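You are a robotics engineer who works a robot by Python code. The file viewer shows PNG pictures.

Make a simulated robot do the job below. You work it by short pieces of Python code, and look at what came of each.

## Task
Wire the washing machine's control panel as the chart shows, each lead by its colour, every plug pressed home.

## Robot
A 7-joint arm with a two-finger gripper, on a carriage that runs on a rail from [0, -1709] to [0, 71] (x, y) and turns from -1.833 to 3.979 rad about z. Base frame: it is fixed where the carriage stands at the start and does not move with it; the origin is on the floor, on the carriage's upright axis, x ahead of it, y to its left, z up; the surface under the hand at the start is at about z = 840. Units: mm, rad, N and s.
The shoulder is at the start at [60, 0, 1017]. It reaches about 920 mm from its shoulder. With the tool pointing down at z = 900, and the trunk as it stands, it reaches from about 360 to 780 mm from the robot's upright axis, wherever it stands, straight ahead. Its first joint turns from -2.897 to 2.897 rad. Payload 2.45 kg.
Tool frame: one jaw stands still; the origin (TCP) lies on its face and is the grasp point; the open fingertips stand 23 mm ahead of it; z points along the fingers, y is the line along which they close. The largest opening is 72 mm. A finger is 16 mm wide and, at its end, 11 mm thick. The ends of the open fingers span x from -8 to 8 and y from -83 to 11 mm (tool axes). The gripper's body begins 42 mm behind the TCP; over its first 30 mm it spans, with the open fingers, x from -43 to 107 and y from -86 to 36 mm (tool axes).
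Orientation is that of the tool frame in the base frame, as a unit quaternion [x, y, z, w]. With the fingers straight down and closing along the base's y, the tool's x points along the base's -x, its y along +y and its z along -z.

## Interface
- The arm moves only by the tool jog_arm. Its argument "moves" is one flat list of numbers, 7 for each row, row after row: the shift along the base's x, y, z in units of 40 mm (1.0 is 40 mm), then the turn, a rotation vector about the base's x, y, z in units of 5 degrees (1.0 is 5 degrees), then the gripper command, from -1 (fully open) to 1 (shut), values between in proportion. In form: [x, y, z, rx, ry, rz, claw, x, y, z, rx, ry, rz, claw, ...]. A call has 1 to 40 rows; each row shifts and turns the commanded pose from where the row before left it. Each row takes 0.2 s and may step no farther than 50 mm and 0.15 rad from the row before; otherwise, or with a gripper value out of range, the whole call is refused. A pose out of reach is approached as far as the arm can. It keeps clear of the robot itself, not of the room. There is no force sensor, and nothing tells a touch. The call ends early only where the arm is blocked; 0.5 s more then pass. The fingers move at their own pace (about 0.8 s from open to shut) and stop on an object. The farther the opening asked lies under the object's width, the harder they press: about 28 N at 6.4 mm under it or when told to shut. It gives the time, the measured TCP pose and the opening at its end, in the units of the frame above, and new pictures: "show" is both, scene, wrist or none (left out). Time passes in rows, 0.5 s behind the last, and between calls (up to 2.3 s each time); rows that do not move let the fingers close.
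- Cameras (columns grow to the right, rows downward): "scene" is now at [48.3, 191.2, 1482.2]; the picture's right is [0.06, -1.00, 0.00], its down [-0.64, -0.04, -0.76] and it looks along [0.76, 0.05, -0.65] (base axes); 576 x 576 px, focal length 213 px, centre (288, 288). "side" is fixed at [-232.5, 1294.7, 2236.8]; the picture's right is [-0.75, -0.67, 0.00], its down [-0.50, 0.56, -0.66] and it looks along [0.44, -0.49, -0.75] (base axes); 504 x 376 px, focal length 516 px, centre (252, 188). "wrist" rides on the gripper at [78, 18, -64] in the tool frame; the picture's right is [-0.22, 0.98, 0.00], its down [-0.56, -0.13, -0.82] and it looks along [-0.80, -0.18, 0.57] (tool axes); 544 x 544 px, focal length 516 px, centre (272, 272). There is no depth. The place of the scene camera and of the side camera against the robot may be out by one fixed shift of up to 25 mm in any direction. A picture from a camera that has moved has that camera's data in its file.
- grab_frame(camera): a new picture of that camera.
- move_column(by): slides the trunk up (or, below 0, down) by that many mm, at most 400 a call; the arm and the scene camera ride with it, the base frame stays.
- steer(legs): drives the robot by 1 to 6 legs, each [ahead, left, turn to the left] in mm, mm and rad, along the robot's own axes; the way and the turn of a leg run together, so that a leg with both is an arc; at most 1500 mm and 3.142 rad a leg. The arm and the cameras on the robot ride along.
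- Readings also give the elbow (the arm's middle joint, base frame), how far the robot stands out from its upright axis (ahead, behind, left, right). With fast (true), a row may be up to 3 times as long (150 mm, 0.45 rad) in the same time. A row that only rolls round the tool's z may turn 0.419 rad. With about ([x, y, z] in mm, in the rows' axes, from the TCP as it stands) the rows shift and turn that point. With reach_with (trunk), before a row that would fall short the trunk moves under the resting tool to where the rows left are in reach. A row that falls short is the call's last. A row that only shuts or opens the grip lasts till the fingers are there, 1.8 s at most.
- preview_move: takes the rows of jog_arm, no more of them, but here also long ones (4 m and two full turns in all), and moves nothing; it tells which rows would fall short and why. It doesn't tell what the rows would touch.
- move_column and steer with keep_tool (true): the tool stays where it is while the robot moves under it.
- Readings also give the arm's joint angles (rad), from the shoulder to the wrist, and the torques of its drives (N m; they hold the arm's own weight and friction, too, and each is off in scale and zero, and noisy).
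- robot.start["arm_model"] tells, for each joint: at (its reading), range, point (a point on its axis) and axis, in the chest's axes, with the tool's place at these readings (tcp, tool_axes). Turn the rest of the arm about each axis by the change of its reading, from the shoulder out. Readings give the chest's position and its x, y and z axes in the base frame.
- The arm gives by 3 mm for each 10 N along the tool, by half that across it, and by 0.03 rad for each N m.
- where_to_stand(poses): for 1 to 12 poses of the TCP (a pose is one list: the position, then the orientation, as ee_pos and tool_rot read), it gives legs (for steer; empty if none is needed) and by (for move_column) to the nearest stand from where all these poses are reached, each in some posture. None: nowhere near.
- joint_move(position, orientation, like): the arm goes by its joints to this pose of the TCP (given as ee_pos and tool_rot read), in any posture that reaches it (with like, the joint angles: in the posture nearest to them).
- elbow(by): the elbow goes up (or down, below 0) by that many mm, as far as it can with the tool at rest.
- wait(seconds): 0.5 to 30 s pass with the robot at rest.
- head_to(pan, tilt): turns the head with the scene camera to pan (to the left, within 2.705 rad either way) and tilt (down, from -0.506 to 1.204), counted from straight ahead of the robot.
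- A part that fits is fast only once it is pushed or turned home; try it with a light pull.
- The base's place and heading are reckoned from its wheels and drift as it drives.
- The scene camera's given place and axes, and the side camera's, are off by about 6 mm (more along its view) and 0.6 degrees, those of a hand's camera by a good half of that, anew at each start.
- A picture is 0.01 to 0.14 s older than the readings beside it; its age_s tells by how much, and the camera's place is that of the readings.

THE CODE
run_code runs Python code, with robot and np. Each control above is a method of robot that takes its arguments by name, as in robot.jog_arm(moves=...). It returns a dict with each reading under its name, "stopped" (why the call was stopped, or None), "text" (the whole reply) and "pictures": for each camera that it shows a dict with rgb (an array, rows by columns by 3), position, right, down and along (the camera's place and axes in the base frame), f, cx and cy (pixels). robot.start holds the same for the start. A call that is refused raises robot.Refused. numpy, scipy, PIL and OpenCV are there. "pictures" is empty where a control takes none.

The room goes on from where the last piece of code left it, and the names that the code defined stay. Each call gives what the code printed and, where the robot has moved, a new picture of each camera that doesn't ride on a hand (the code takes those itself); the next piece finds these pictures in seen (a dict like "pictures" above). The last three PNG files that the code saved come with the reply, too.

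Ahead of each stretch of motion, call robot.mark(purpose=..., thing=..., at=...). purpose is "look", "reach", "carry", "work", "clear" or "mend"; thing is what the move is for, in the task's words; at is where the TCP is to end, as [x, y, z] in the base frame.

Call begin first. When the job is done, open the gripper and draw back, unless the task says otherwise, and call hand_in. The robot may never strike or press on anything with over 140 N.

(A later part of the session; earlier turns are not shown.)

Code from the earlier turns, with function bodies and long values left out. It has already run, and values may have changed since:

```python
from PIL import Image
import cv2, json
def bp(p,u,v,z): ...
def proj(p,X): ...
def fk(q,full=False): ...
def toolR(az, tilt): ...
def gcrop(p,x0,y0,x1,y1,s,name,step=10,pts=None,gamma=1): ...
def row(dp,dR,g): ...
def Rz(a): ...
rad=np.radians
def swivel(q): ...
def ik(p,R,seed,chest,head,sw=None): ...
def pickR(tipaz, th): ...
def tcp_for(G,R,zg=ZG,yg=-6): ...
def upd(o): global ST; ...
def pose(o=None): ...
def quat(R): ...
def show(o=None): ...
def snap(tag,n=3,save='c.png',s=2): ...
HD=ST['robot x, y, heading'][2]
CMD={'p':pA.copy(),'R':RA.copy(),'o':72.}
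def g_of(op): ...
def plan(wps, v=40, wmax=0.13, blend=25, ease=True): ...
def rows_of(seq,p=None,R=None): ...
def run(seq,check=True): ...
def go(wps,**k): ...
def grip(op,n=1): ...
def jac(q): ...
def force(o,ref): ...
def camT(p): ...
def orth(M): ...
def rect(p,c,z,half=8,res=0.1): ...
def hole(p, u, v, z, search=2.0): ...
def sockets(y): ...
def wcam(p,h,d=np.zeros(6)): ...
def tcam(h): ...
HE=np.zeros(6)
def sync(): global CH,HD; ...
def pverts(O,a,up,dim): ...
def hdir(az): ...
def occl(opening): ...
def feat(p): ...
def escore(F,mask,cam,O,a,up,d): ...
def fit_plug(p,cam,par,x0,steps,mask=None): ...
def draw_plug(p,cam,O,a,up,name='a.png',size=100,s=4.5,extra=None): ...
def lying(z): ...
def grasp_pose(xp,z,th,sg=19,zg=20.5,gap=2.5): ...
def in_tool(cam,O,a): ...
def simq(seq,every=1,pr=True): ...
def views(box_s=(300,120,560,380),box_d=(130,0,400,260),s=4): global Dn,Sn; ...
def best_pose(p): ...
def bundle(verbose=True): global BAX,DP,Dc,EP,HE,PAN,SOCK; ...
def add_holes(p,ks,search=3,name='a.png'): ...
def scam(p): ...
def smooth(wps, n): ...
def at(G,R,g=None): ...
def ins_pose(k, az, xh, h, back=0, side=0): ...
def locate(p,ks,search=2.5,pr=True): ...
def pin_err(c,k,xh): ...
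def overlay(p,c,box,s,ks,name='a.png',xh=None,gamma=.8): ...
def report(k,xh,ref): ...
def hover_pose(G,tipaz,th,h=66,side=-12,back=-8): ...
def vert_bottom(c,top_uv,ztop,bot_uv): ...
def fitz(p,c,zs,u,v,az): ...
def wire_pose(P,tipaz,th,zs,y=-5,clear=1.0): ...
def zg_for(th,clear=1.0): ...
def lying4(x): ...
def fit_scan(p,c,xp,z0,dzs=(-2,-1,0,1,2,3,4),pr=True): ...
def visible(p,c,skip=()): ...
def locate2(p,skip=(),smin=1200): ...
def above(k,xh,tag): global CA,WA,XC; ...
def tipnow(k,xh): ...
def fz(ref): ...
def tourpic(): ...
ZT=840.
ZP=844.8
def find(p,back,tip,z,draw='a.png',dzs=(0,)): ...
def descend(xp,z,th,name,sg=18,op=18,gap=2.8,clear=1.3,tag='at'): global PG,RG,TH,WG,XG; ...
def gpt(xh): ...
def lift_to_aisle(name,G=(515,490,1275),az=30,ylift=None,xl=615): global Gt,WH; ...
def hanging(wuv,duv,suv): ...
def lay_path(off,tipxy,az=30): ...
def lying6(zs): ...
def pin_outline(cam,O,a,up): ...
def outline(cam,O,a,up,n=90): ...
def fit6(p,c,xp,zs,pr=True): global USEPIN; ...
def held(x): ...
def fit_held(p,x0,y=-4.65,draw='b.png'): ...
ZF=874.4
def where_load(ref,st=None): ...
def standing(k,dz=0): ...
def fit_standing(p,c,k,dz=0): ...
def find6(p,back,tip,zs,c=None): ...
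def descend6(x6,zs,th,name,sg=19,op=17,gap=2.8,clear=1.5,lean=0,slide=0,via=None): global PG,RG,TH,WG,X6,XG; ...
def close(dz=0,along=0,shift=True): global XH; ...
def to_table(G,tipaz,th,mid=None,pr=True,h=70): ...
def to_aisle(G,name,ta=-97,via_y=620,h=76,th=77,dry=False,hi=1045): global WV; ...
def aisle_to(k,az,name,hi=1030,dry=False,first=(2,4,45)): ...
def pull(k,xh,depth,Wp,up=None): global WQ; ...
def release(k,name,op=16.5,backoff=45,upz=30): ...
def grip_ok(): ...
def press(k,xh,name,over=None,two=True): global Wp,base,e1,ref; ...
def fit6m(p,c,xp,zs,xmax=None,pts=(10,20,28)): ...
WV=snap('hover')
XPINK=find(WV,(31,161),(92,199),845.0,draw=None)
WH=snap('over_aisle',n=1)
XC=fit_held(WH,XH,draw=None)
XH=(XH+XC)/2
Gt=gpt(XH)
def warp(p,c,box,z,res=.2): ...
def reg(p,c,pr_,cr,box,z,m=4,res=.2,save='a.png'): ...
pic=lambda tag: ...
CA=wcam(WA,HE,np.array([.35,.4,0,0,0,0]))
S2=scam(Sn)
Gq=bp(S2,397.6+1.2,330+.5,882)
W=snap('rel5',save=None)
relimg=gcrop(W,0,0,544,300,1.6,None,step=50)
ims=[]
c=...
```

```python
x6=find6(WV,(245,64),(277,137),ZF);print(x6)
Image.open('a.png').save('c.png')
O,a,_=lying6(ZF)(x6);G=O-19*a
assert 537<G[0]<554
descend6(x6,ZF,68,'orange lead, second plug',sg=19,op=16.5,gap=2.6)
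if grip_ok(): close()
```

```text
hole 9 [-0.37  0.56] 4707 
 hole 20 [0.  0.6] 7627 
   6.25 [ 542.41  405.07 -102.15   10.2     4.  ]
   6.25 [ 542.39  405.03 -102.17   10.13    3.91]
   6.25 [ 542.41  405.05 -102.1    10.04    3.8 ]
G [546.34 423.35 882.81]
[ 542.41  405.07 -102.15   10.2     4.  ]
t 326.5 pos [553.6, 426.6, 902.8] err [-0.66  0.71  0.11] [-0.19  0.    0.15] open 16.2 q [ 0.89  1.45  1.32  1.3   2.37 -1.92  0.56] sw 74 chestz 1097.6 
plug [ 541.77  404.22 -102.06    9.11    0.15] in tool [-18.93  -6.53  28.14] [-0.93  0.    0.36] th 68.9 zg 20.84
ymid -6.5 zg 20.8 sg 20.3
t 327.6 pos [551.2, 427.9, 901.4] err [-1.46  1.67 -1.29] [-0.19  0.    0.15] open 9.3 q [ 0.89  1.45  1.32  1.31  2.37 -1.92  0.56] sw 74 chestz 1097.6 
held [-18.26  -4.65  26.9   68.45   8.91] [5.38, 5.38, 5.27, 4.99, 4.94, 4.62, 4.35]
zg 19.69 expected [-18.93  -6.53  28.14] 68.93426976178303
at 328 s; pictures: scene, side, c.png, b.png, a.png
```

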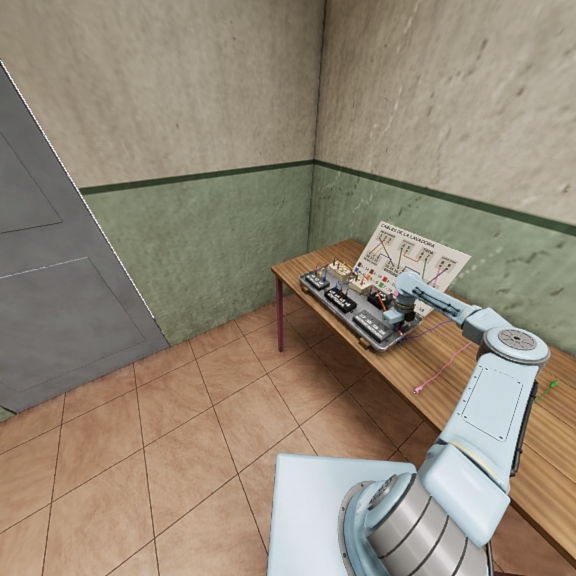

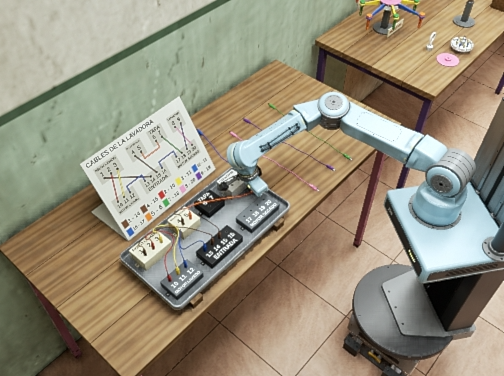

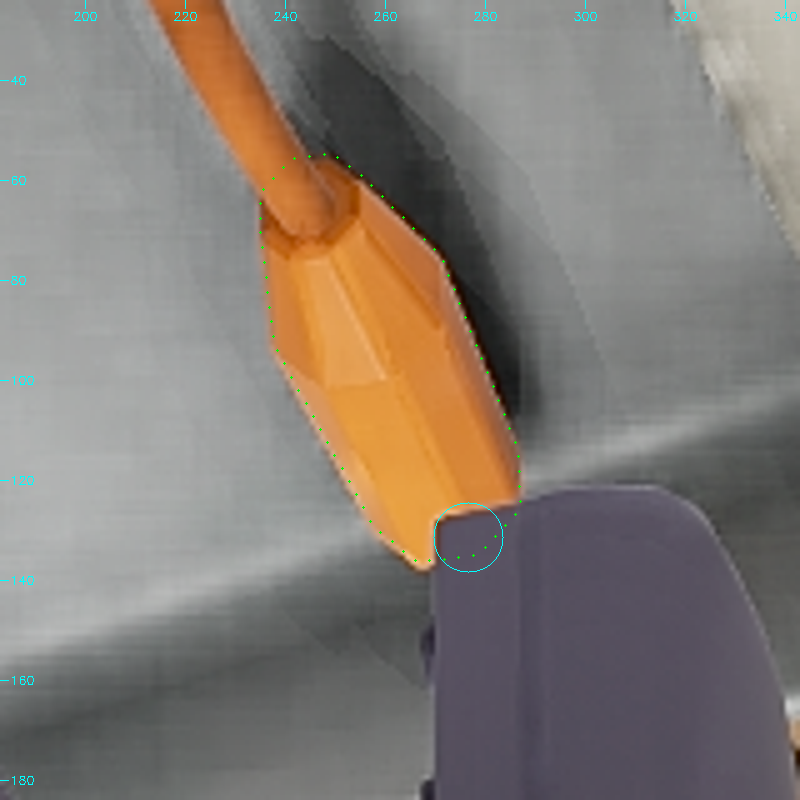

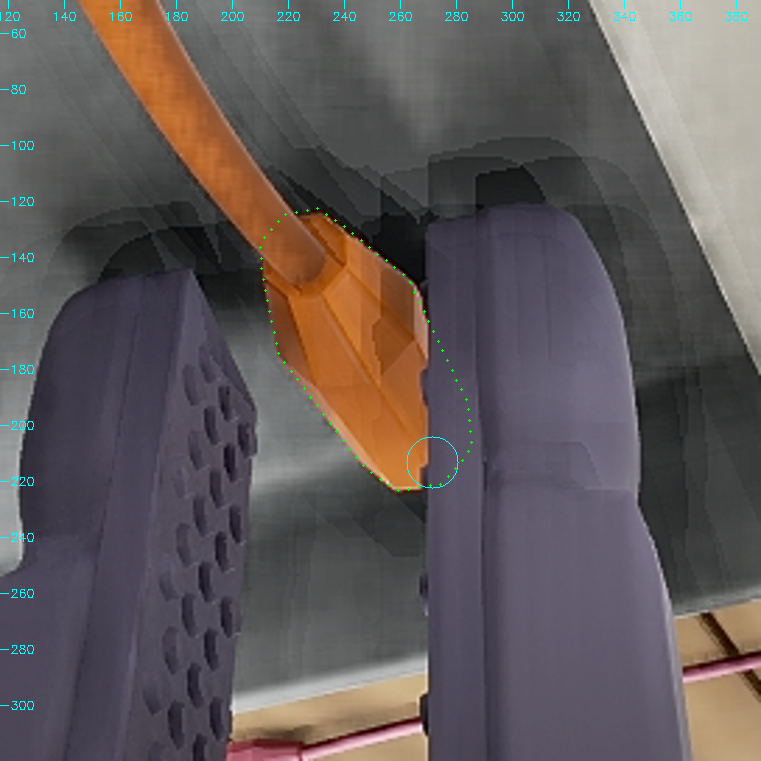

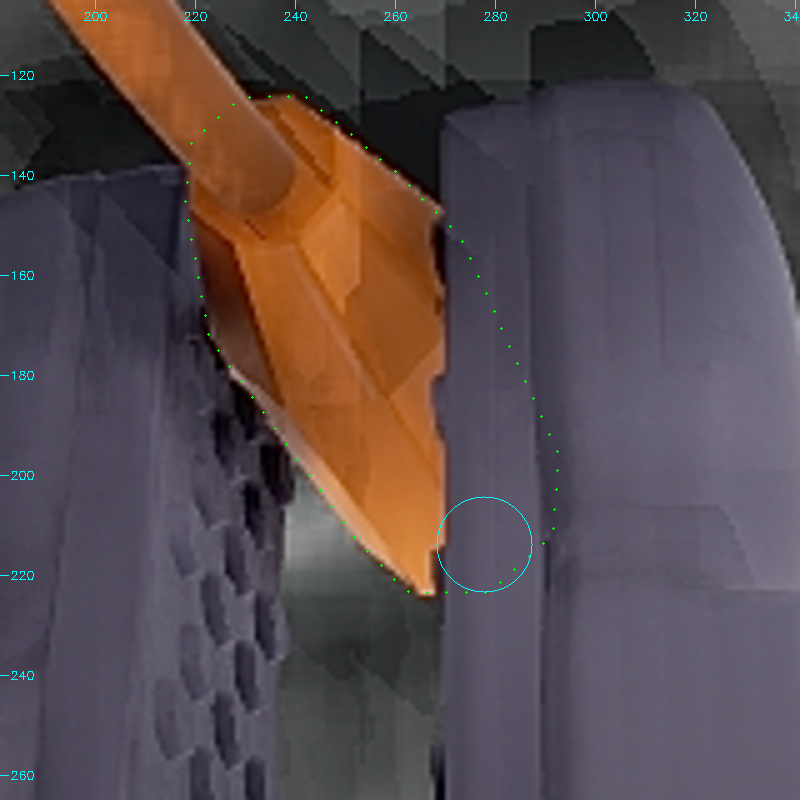

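```python
aisle_to(6,30,'orange plug to socket 6',hi=1015,first=(-2,4,45))
```

```text
18 j5 max 2.44 j7 max 2.09 j6 max -1.07
t 331.5 pos [584.5, 575.2, 949.5] err [-1.24  0.95 -0.83] [-0.07  0.04 -0.04] open 8.8 q [ 0.9   1.7   1.5   1.65  0.64 -1.38  1.86] sw 92 chestz 1097.1 
 hole 7 [-0.19 -0.09] 17934 
held [-18.55  -4.65  26.77  69.05  11.34] [4.7, 4.67, 4.64, 4.63, 4.62, 4.46, 4.44]
pin err (array([-1.06,  1.04,  6.37]), array([-0.53, -0.33])) with earlier fit [-0.78  1.2   6.58]
at 332 s; pictures: scene, side, c.png, a.png, b.png
```

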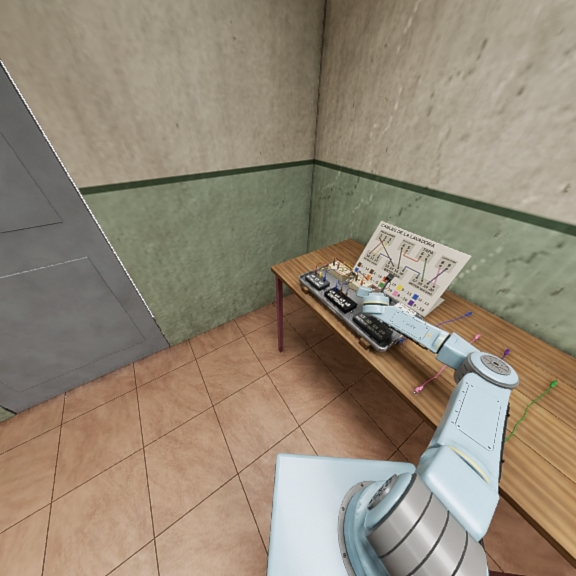

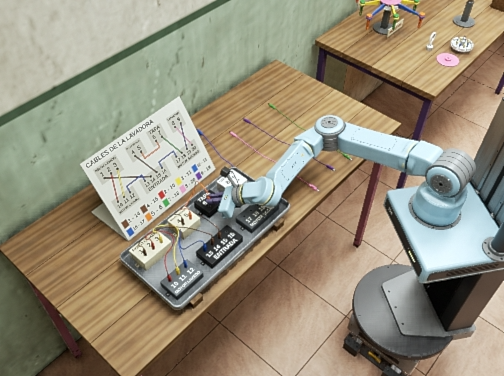

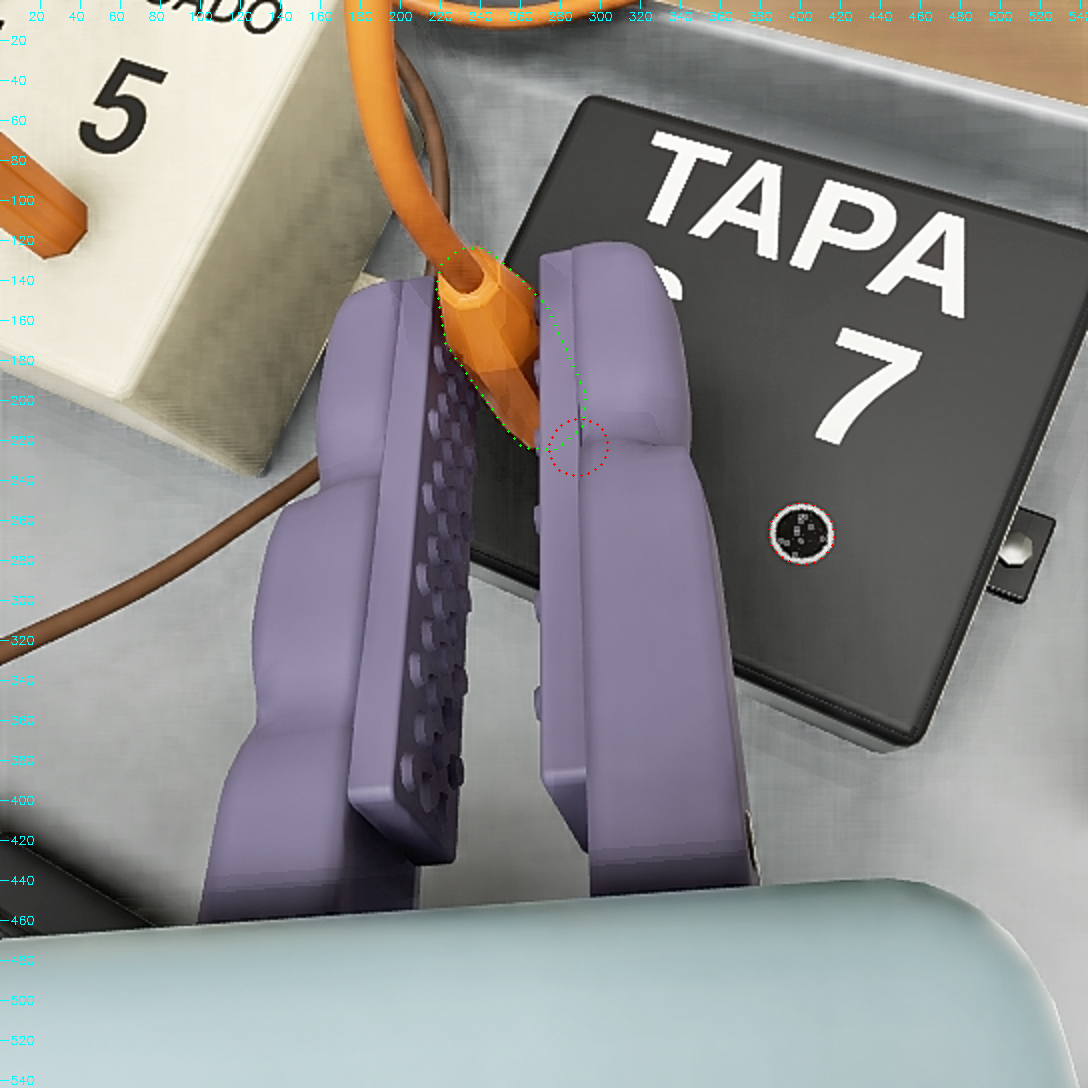

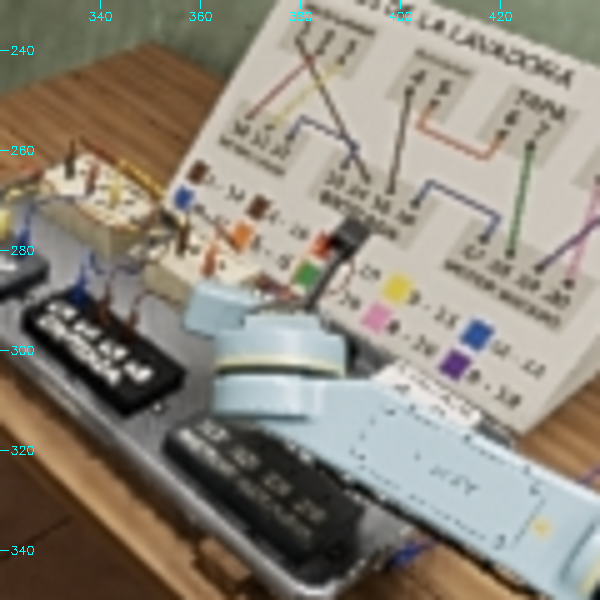

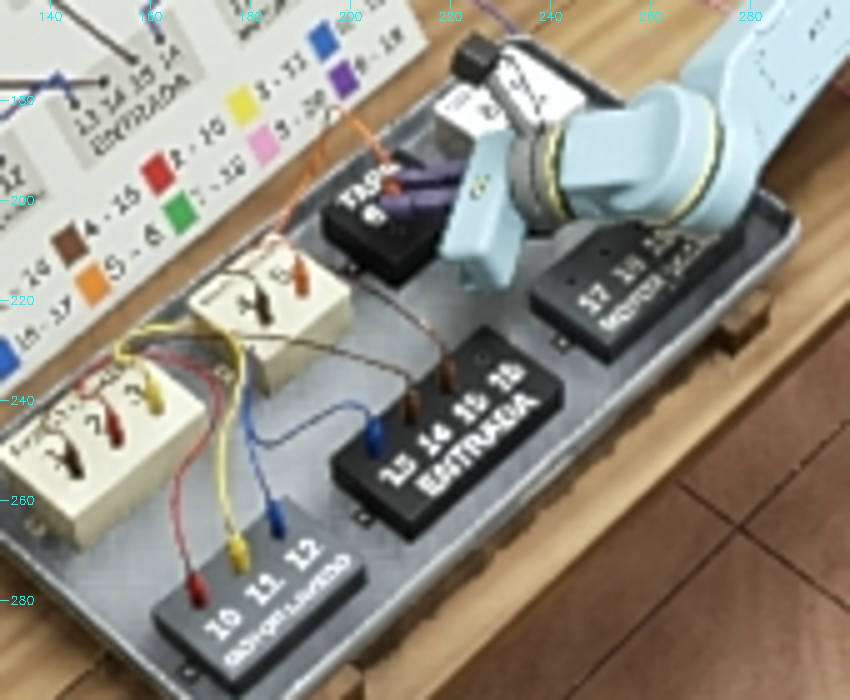

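```python
XH=(XH+XC)/2
ok=press(6,XH,'orange',two=False)
```

```text
t 332.9 pos [584.5, 574.8, 933.1] err [-2.16  1.67  9.24] [ 0.67 -1.12 -0.01] open 9.3 q [ 0.9   1.74  1.49  1.64  0.56 -1.36  1.87] sw 93 chestz 1096.1 
   tip [-0.66  0.89 -9.92] Fz -24.6
 hole 7 [-0.34 -0.09] 19015 
   by camera [ 0.33  0.4  -9.94]
t 333.6 pos [585.6, 574.0, 933.7] err [-1.06  0.87 -3.59] [-0.11  0.19 -0.05] open 9.3 q [ 0.9   1.73  1.49  1.64  0.61 -1.37  1.86] sw 92 chestz 1095.6 
 hole 7 [0.08 0.16] 17709 
   up 4.2 pull Fz 4.3 tip [ 0.02  0.22 -9.33] moved 0.61 by reading 0.6
HOLDS
at 334 s; pictures: scene, side, b.png
```

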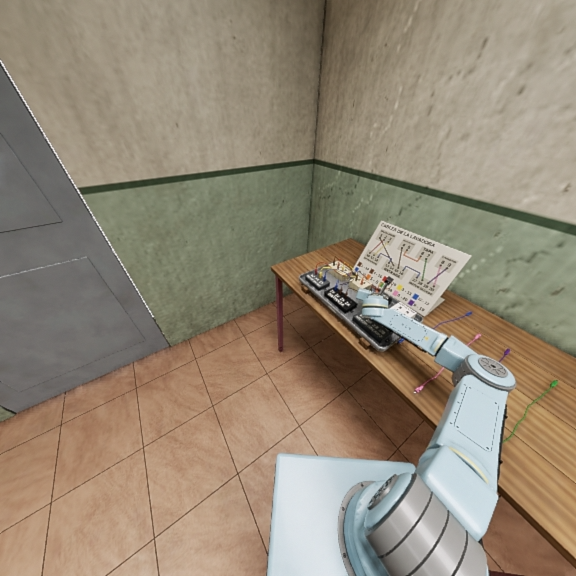

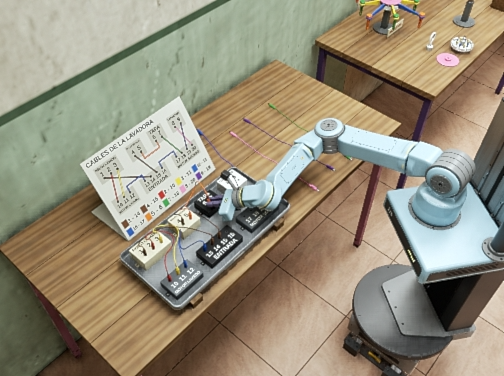

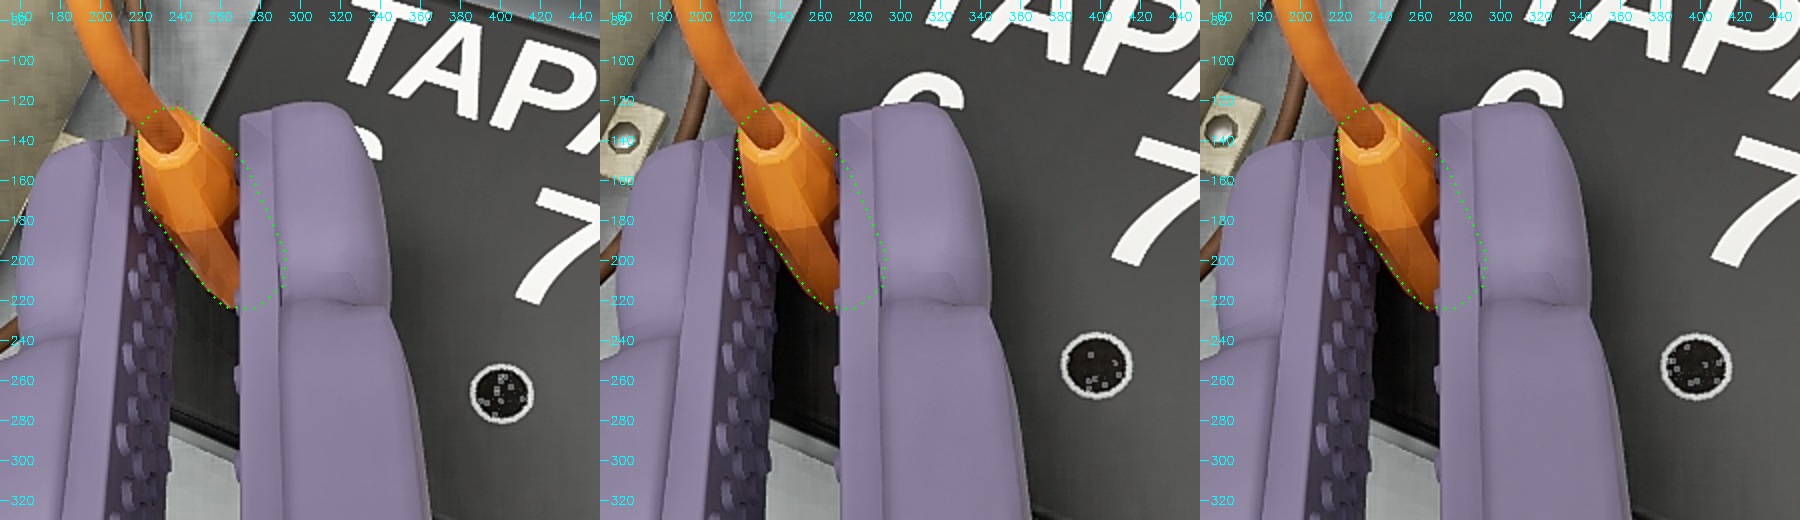

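```python
release(6,'orange')
W=snap('rel6',save='a.png');c=locate2(W)
for k in (5,6): print(k,fit_standing(W,c,k,0))
G=XPINK[:2]-19*hdir(rad(XPINK[2]))[:2]
ph,Rh=hover_pose([G[0],G[1],ZP],181,67,h=70,side=-12,back=-18)
mid=[([520,500,1020],toolR(rad(24),rad(52)),20),([470,350,1015],toolR(rad(10),rad(10)),20)]
seq,ph=to_table(G,181,67,mid=mid,pr=True)
qs=np.array(simq(seq,pr=False));assert qs[:,4].max()<2.86 and qs[:,6].max()<2.9
robot.mark(purpose='reach',thing='pink lead',at=[float(v) for v in ph])
run(seq);WV=snap('hover')
```

```text
t 335.1 pos [547.4, 547.7, 964.1] err [-1.79 -0.34 -0.69] [ 0.16 -0.07  0.09] open 15.6 q [ 0.96  1.71  1.52  1.84  0.7  -1.54  1.93] sw 94 chestz 1096.1 
 hole 7 [-0.95  0.01] 21837 
 hole 16 [-1.47  0.19] 17560 
5 (array([ 0.69,  1.45, 26.31,  9.18, 24.12]), np.float64(7.4444207667609135))
6 (array([-0.32, -0.09, 23.94, -2.69, -2.15]), np.float64(6.216938703567873))
0 [542.28 536.66 977.86] [ 0.97  1.67  1.56  1.87  0.84 -1.61  1.93] 0.0 0.14 
3 [ 506.98  460.94 1018.7 ] [ 1.06  1.53  1.71  1.97  1.57 -1.92  2.06] 0.0 0.2 
6 [ 478.84  376.51 1015.88] [ 1.2   1.48  1.76  1.97  2.11 -2.05  2.15] 0.0 0.17 
9 [467.24 295.5  972.67] [ 1.36  1.54  1.7   1.91  2.47 -2.08  2.1 ] 0.0 0.1 
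12 [464.47 236.92 911.96] [ 1.46  1.64  1.59  1.81  2.64 -2.14  2.03] 0.0 0.04 
13 [464.47 234.83 902.2 ] [ 1.47  1.65  1.58  1.81  2.61 -2.13  2.02] 0.0 0.02 
14 j5 max 2.68 j6 max -1.61 j7 1.93 2.17
t 338.4 pos [464.5, 236.7, 901.5] err [ 0.03  1.87 -0.7 ] [ 0.09 -0.15  0.03] open 19.9 q [ 1.47  1.56  1.48  1.81  2.58 -1.97  1.89] sw 86 chestz 1098.9
at 338 s; pictures: scene, side, a.png, c.png
```

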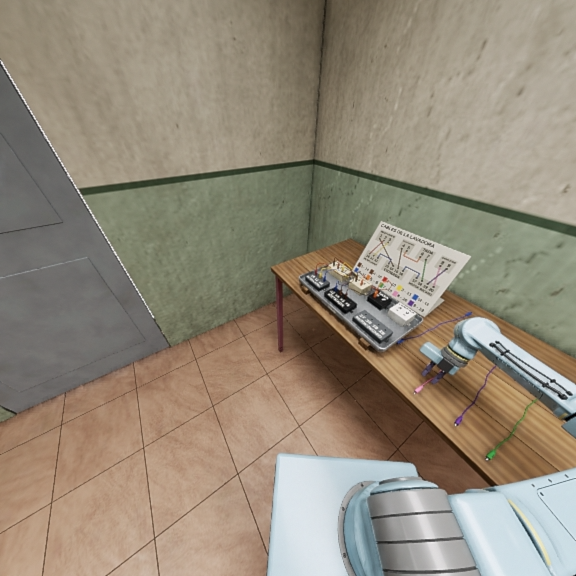

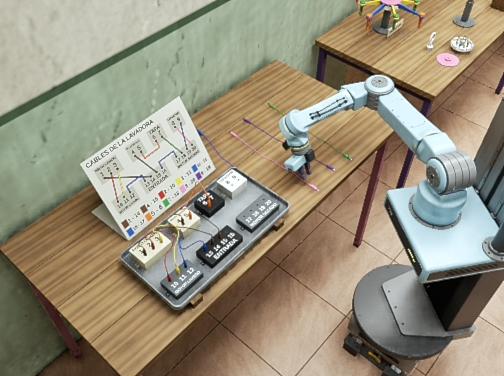

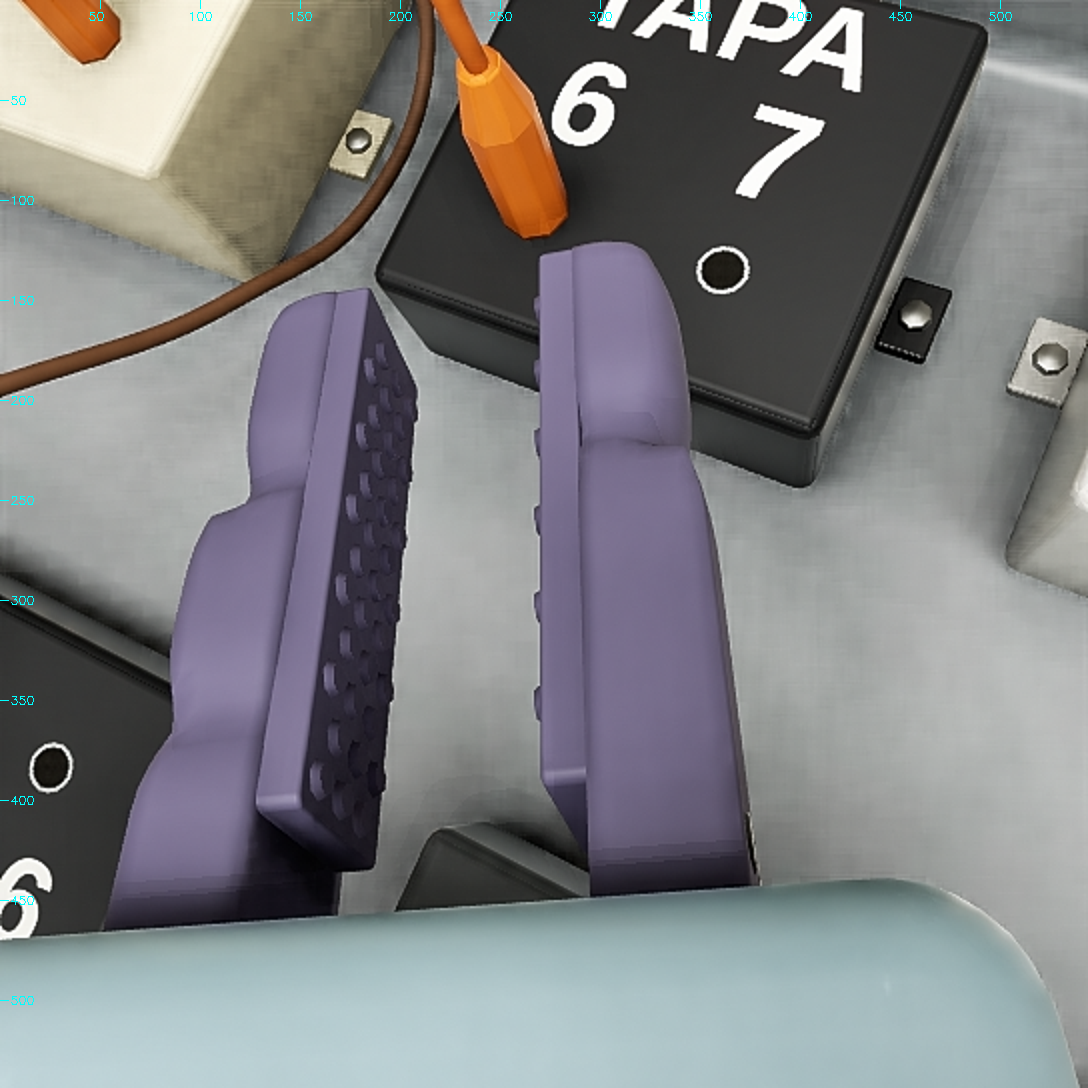

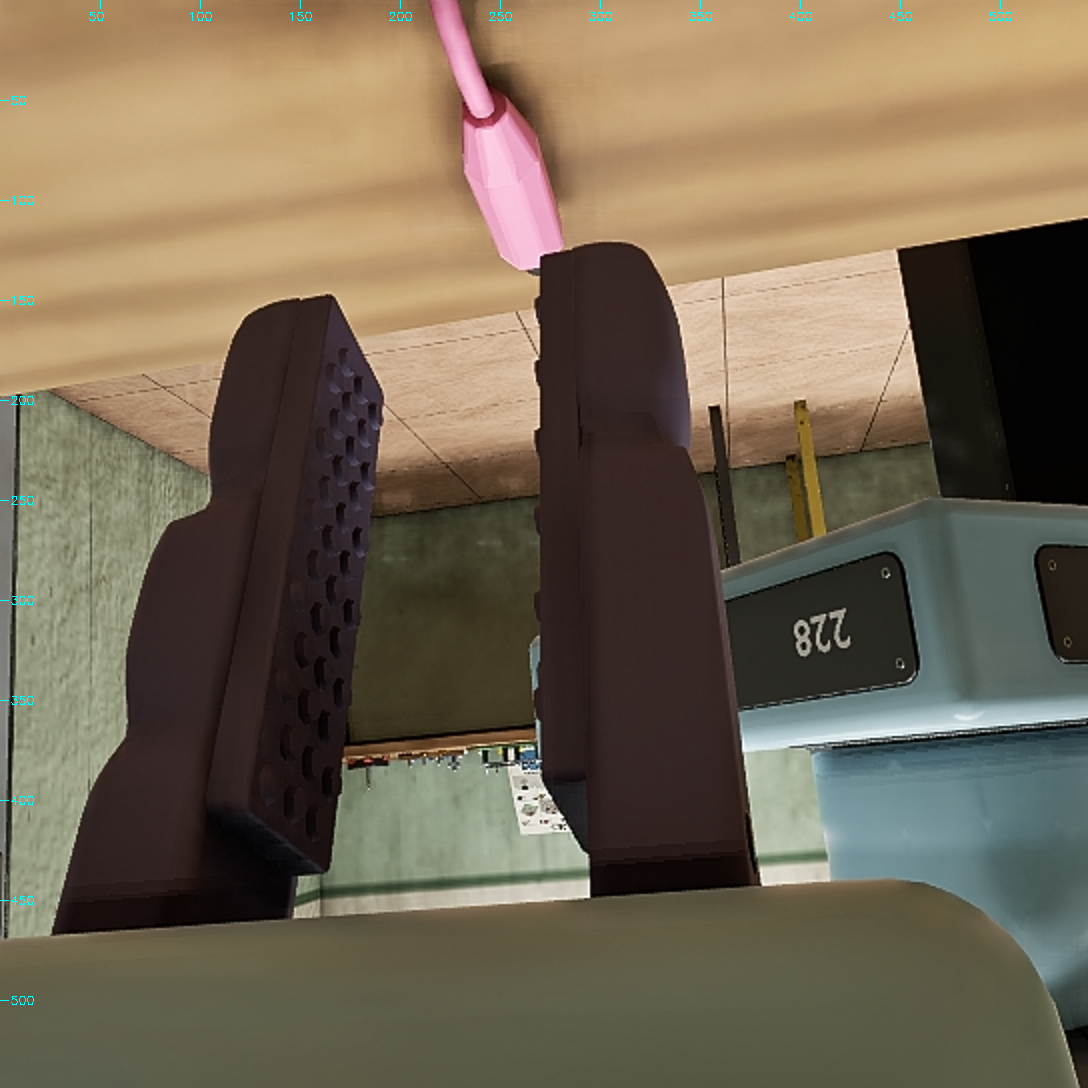

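```python
xp=find(WV,(242,53),(269,130),845.2,draw='c.png')
descend(xp,845.0,67,'pink lead',sg=19.3,op=17)
if grip_ok(): close()
```

```text
len 41.6 plug [406.9  245.06 178.31] 845.2 3.91
t 339.8 pos [434.3, 237.8, 865.1] err [-0.41  0.87 -0.5 ] [-0.    0.07 -0.07] open 17.4 q [ 1.5   1.63  1.44  1.91  2.47 -1.89  1.96] sw 88 chestz 1098.9 
plug [408.14 244.   178.89] 846.0 4.05 in tool [-16.2   -5.75  27.46] [-0.92  0.01  0.39] zg 20.57
ymid -6.0 zg 20.6 sg 17.6
t 340.6 pos [434.1, 239.3, 865.4] err [-0.65  1.3  -0.2 ] [-0.    0.07 -0.07] open 8.9 q [ 1.49  1.63  1.44  1.91  2.46 -1.88  1.96] sw 88 chestz 1098.9 
held [-17.31  -4.65  28.17  67.     8.22] [3.23, 3.15, 3.13, 3.05, 3.04, 2.28, 2.26]
zg 20.82 expected [-16.2   -5.75  27.46] 67
at 341 s; pictures: scene, side, c.png, b.png, a.png
```

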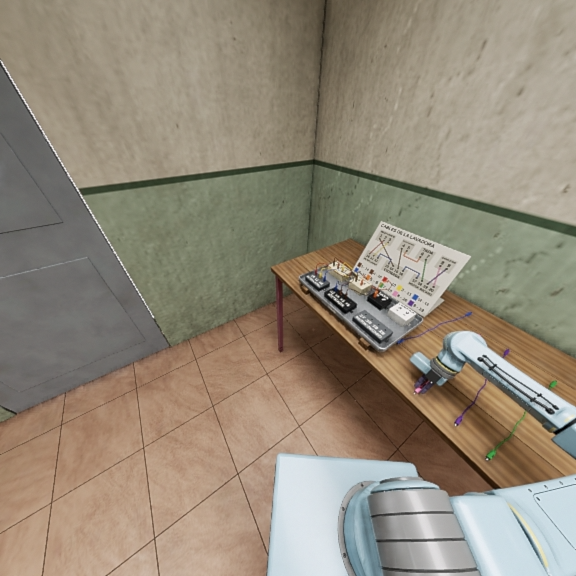

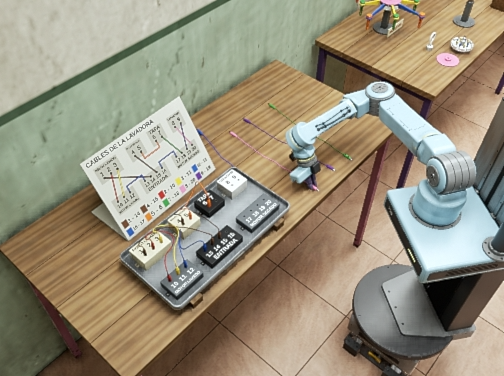

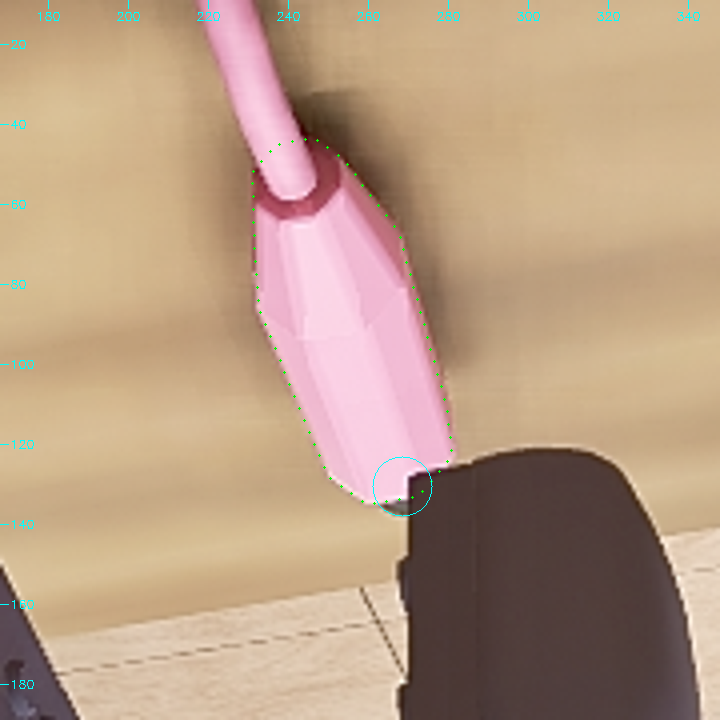

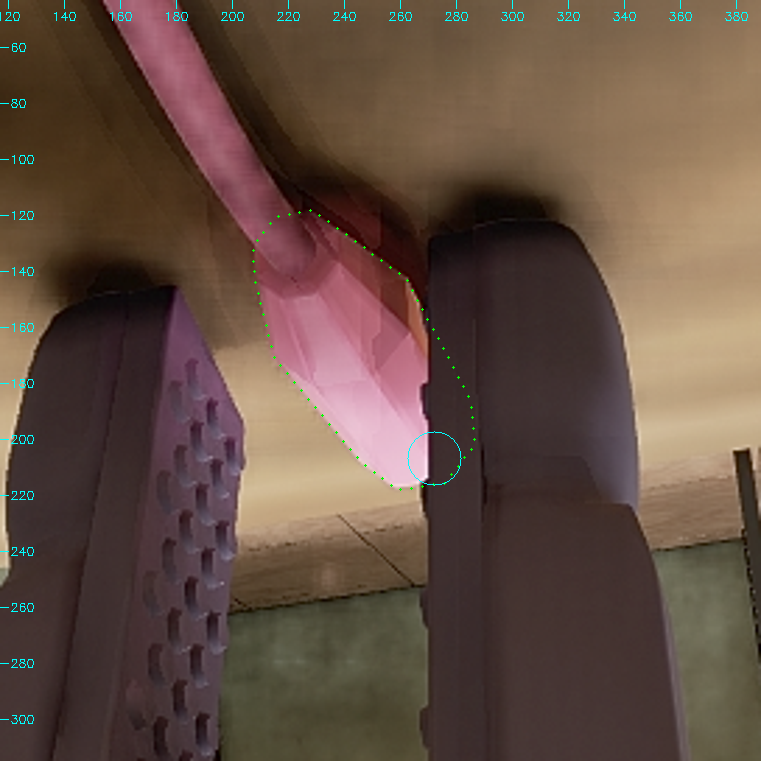

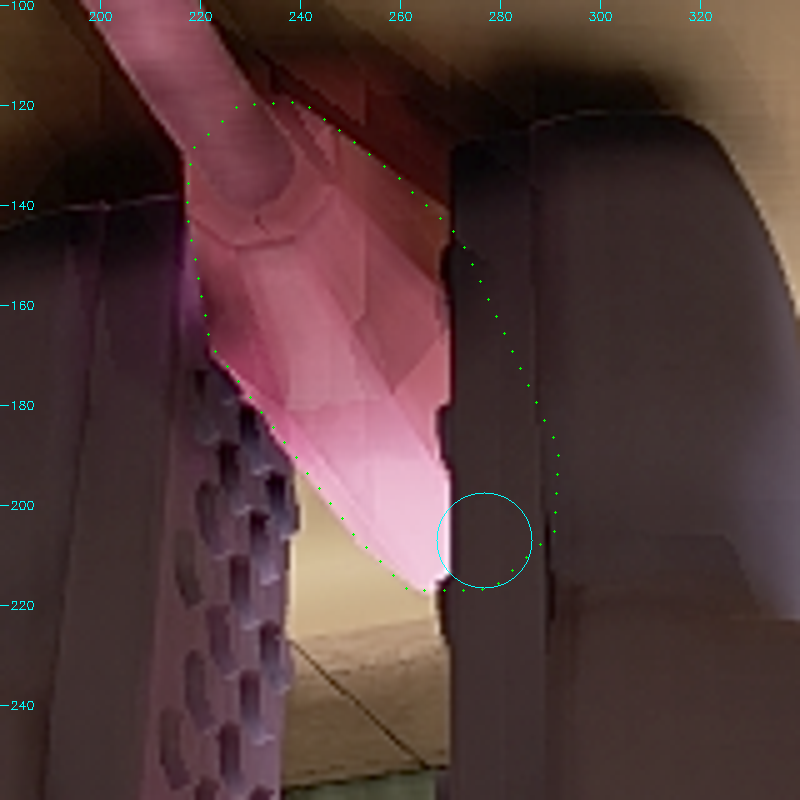

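```python
def lift_hang(name,G,az=30,xl=600,ylift=None,wait=3):
    global Gt,WH,XC
    Gt=gpt(XH);th=XH[3];p0=CMD['p'].copy();R0_=CMD['R'].copy();y=p0[1] if ylift is None else ylift
    R1=toolR(rad(az),rad(th))
    s1=plan([(p0+[5,0,40],R0_,0,25),([xl-50,y,1060],toolR(rad(8),rad(20)),0),([xl-20,y-5,1160],toolR(rad(20),rad(th-16)),0,36),(at([xl-5,y+(G[1]-y)*.2,1215],R1),R1,0,20),(at(G,R1),R1,0,14)],v=44,wmax=.14)
    qs=np.array(simq(s1,pr=False));print('j',qs.min(0).round(2),qs.max(0).round(2))
    robot.mark(purpose='carry',thing=name,at=[float(v) for v in s1[-1][0]])
    run(s1);upd(robot.wait(seconds=wait))
    WH=snap('hang',n=1);XC=fit_held(WH,XH,draw=None)
lift_hang('pink lead',(555,200,1240),xl=600,ylift=238)
views(box_s=(400,280,560,440),box_d=(230,90,350,210),s=5)
```

```text
j [ 1.49  1.21  1.46  1.91  1.39 -1.94  1.27] [ 1.95  1.62  2.    2.15  2.56 -1.02  1.99]
t 345.1 pos [539.4, 187.1, 1246.9] err [-1.32  0.71 -1.24] [0.1  0.01 0.1 ] open 8.9 q [ 1.76  1.51  2.25  2.14  1.6  -1.52  1.26] sw 114 chestz 1094.3 
held [-17.03  -4.65  28.    67.66   4.16] [2.57, 2.54, 2.51, 2.49, 2.36, 2.36, 2.35]
at 350 s; pictures: scene, side, c.png, a.png, b.png
```

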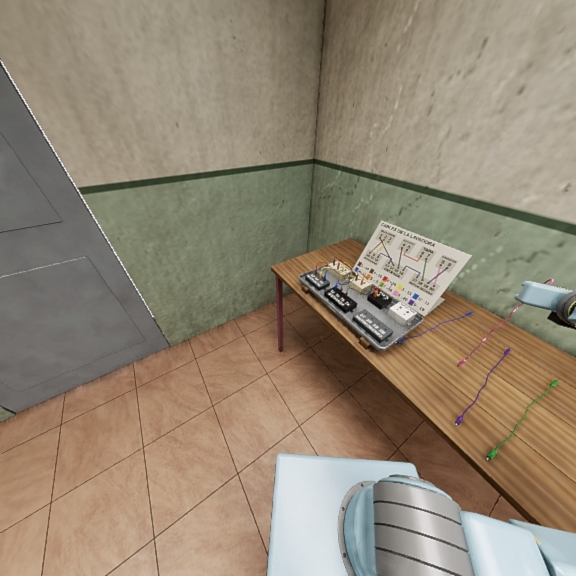

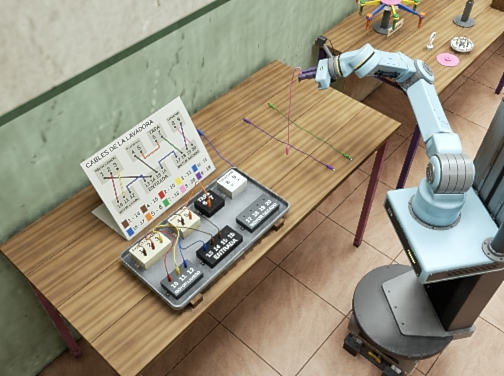

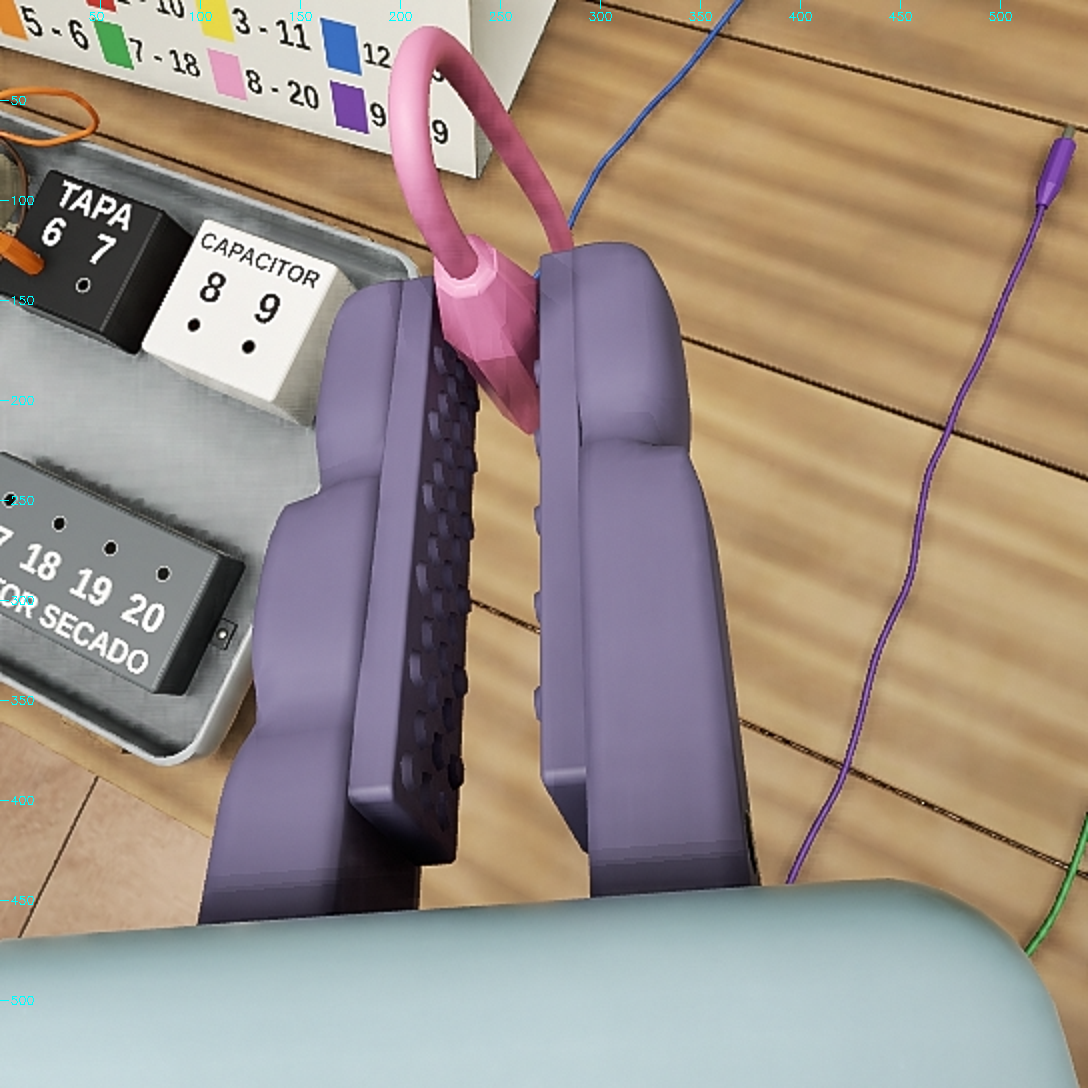

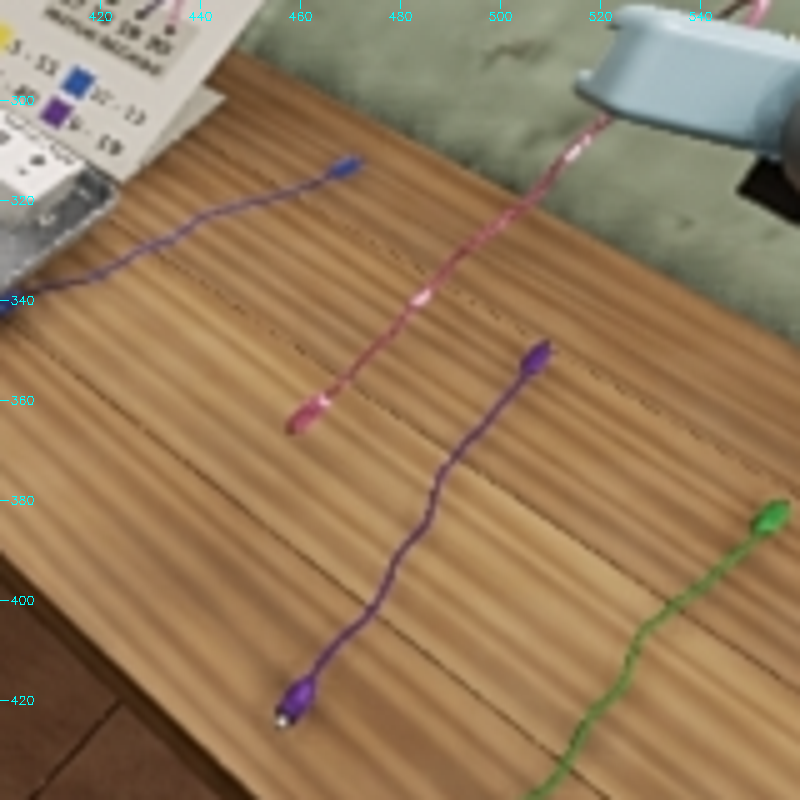

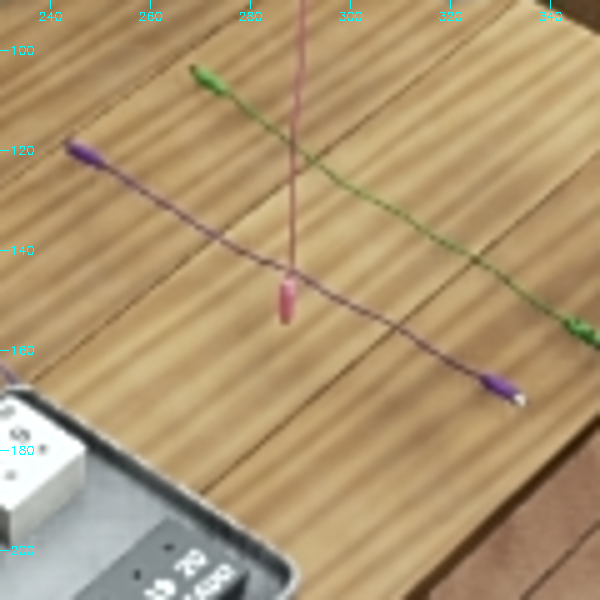

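```python
print(ST['elbow'],ST['joint angles'])
XH=(XH+XC)/2;Gt=gpt(XH)
off=hanging(None,(287.5,150.5),(461.3,363))
pI,RI=ins_pose(8,30,XH,-10)
for sw in (114,100,85,70):
    q=np.array(ST['joint angles']);q0=q.copy()
    for t in np.linspace(0,1,8): q,e=ik(CMD['p'],CMD['R'],q,np.array(ST['chest position']),HD,rad(114+(sw-114)*t))
    p,R,pts,axs=fk(q,True);el0=np.array(ST['chest position'])+Rz(HD)@pts[3];qq=q.copy()
    for t in np.linspace(0,1,12): q,e=ik(CMD['p']+(pI-CMD['p'])*t,RI,q,np.array(ST['chest position']),HD,rad(sw))
    p,R,pts,axs=fk(q,True);print(sw,'now',qq,el0,'at socket',q,np.array(ST['chest position'])+Rz(HD)@pts[3])
```

```text
[327.8, -166.2, 1144.0] [1.765, 1.51, 2.248, 2.142, 1.604, -1.518, 1.255]
hanging [569.2  217.44 910.16] [array([0.1, 0.5]), array([ 0.6, -0.2])] offset [  14.13   17.4  -329.8 ]
114 now [ 0.52  0.07  1.28  2.2   3.58 -4.37 -3.61] [ 328.54 -163.36 1142.55] at socket [-0.08 -0.41  0.77  1.97  2.6  -4.32 -3.35] [408.75  64.65 936.37]
100 now [ 0.63  0.22  1.15  2.2   3.52 -4.1  -3.61] [ 291.43 -182.85 1200.66] at socket [-0.07 -0.23  0.6   1.97  2.61 -4.26 -3.14] [427.82  54.07 998.57]
85 now [ 0.73  0.4   1.01  2.2   3.46 -3.82 -3.59] [ 250.7  -184.57 1265.68] at socket [-0.08 -0.04  0.42  1.97  2.61 -4.19 -2.92] [ 439.07   57.71 1068.17]
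70 now [ 0.81  0.6   0.89  2.2   3.37 -3.54 -3.54] [ 211.69 -166.4  1329.22] at socket [-0.13  0.14  0.24  1.97  2.59 -4.11 -2.7 ] [ 440.08   76.6  1136.19]
at 350 s; pictures: none, as the robot has not moved
```

```python
am=robot.start['arm_model'];print(type(am), (am.keys() if isinstance(am,dict) else am[0]))
try: q0=np.array([j['at'] for j in am['joints']])
except Exception as e: print(e);q0=np.array(robot.start['joint angles'])
print(q0,robot.start['joint angles'])
p,R=fk(np.array(ST['joint angles']));print(np.array(ST['chest position'])+Rz(HD)@p,ST['ee_pos'])
robot.mark(purpose='carry',thing='pink lead',at=[float(v) for v in CMD['p']])
o=upd(robot.elbow(by=150));print(o['elbow'],o['ee_pos'],o['joint angles'],np.degrees(swivel(np.array(o['joint angles']))),o['stopped'])
```

```text
<class 'dict'> dict_keys(['at', 'range', 'point', 'axis', 'slides', 'tcp', 'tool_axes'])
'joints'
[-0.13 -0.07  0.07  2.08 -0.37  1.33 -0.17] [-0.131, -0.068, 0.075, 2.084, -0.367, 1.328, -0.169]
[ 540.87  185.91 1246.43] [539.8, 187.1, 1246.9]
[235.1, -180.7, 1289.0] [539.3, 186.4, 1246.1] [2.004, 1.101, 1.925, 2.145, 1.445, -0.862, 1.29] 78.98212280362596 None
at 352 s; pictures: scene, side
```

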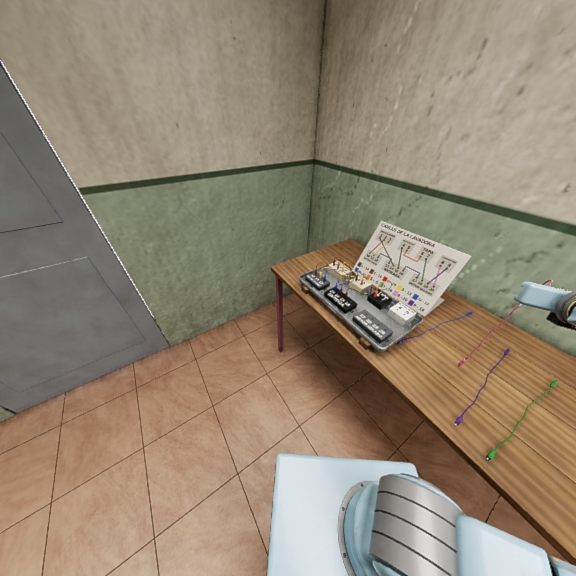

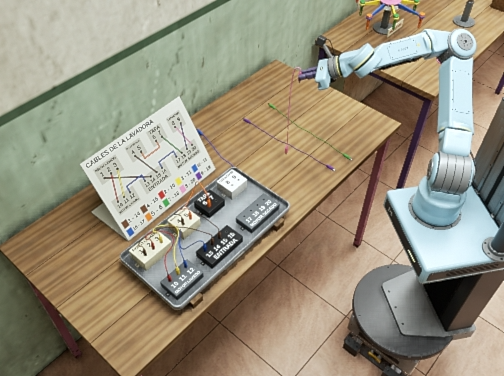

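```python
q0=np.array(am['at'],float);print(q0);_=locate2(pic('rel6'))
def lay_path(off,tipxy,az=30,zs=ZF):
    R=toolR(rad(az),rad(XH[3]));zt=zs-(off[2]-24);x,y=tipxy[0]-off[0],tipxy[1]-off[1]
    return [(at([x,y-3,zt+14],R),R,0,14),(at([x,y+4,zt-5],R),R,0,12),(at([x+4,y+48,zt-44],R),R,0,22)],R,(x,y,zt)
def elb(seq):
    out=[]
    for q_ in simq(seq,pr=False):
        p,R,pts,axs=fk(q_,True);out.append(np.array(ST['chest position'])+Rz(HD)@pts[3])
    return np.array(out)
wp,R1,(x,y,zt)=lay_path(off,(569,212),az=30,zs=ZT);print(x,y,zt)
pI,RI=ins_pose(8,32,XH,7)
wp+=[(at([568,325,1120],R1),R1,0,36),(at([580,410,1078],R1),R1,0,36),(at([597,474,1025],RI),RI,0,36),(pI+[0,0,30],RI,0,28),(pI,RI,0,12)]
seq=plan(wp);qs=np.array(simq(seq,4));assert qs[:,6].max()<2.9;print(elb(seq)[-1])
robot.mark(purpose='carry',thing='pink plug to socket 8',at=[float(v) for v in pI])
run(seq);print(ST['elbow']);above(8,XH,'above8');views(box_s=(340,250,520,420),box_d=(170,110,340,270),s=4.5)
```

```text
[-0.13 -0.07  0.07  2.08 -0.37  1.33 -0.17]
 hole 7 [-0.95  0.01] 21837 
 hole 16 [-1.47  0.19] 17560 
554.8732758405317 194.6003974337653 1193.8040164081665
0 [ 540.68  184.69 1241.66] [ 2.    1.11  1.92  2.15  1.43 -0.86  1.3 ] 0.0 0.02 
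4 [ 540.83  188.7  1193.51] [ 1.98  1.17  1.83  2.23  1.23 -0.87  1.43] 0.0 0.05 
8 [ 549.61  275.19 1141.13] [ 1.71  1.24  1.7   2.24  1.06 -1.11  1.71] 0.0 0.1 
12 [ 566.32  398.9  1083.91] [ 1.34  1.34  1.55  2.09  0.94 -1.32  1.89] 0.0 0.08 
16 [585.44 463.12 991.09] [ 1.17  1.48  1.39  1.93  0.72 -1.26  1.95] 0.0 0.06 
19 [585.44 463.12 962.42] [ 1.16  1.52  1.34  1.92  0.65 -1.26  1.97] 0.0 0.01 
[ 438.93   56.69 1107.44]
t 356.0 pos [584.2, 465.3, 961.8] err [-1.24  2.18 -0.62] [-0.24  0.08 -0.07] open 8.9 q [ 1.17  1.6   1.42  1.92  0.67 -1.31  1.88] sw 85 chestz 1094.1 
[437.1, 55.7, 1076.8]
 hole 7 [-0.47  1.18] 15277 
 hole 9 [-0.36  0.43] 7836 
held [-17.73  -4.65  29.88  65.1   13.82] [2.7, 2.62, 2.6, 2.53, 2.52, 2.15, 2.07]
pin err (array([1.57, 2.82, 5.1 ]), array([1.88, 0.96])) with earlier fit [0.01 1.86 6.31]
at 358 s; pictures: scene, side, c.png, a.png, b.png
```

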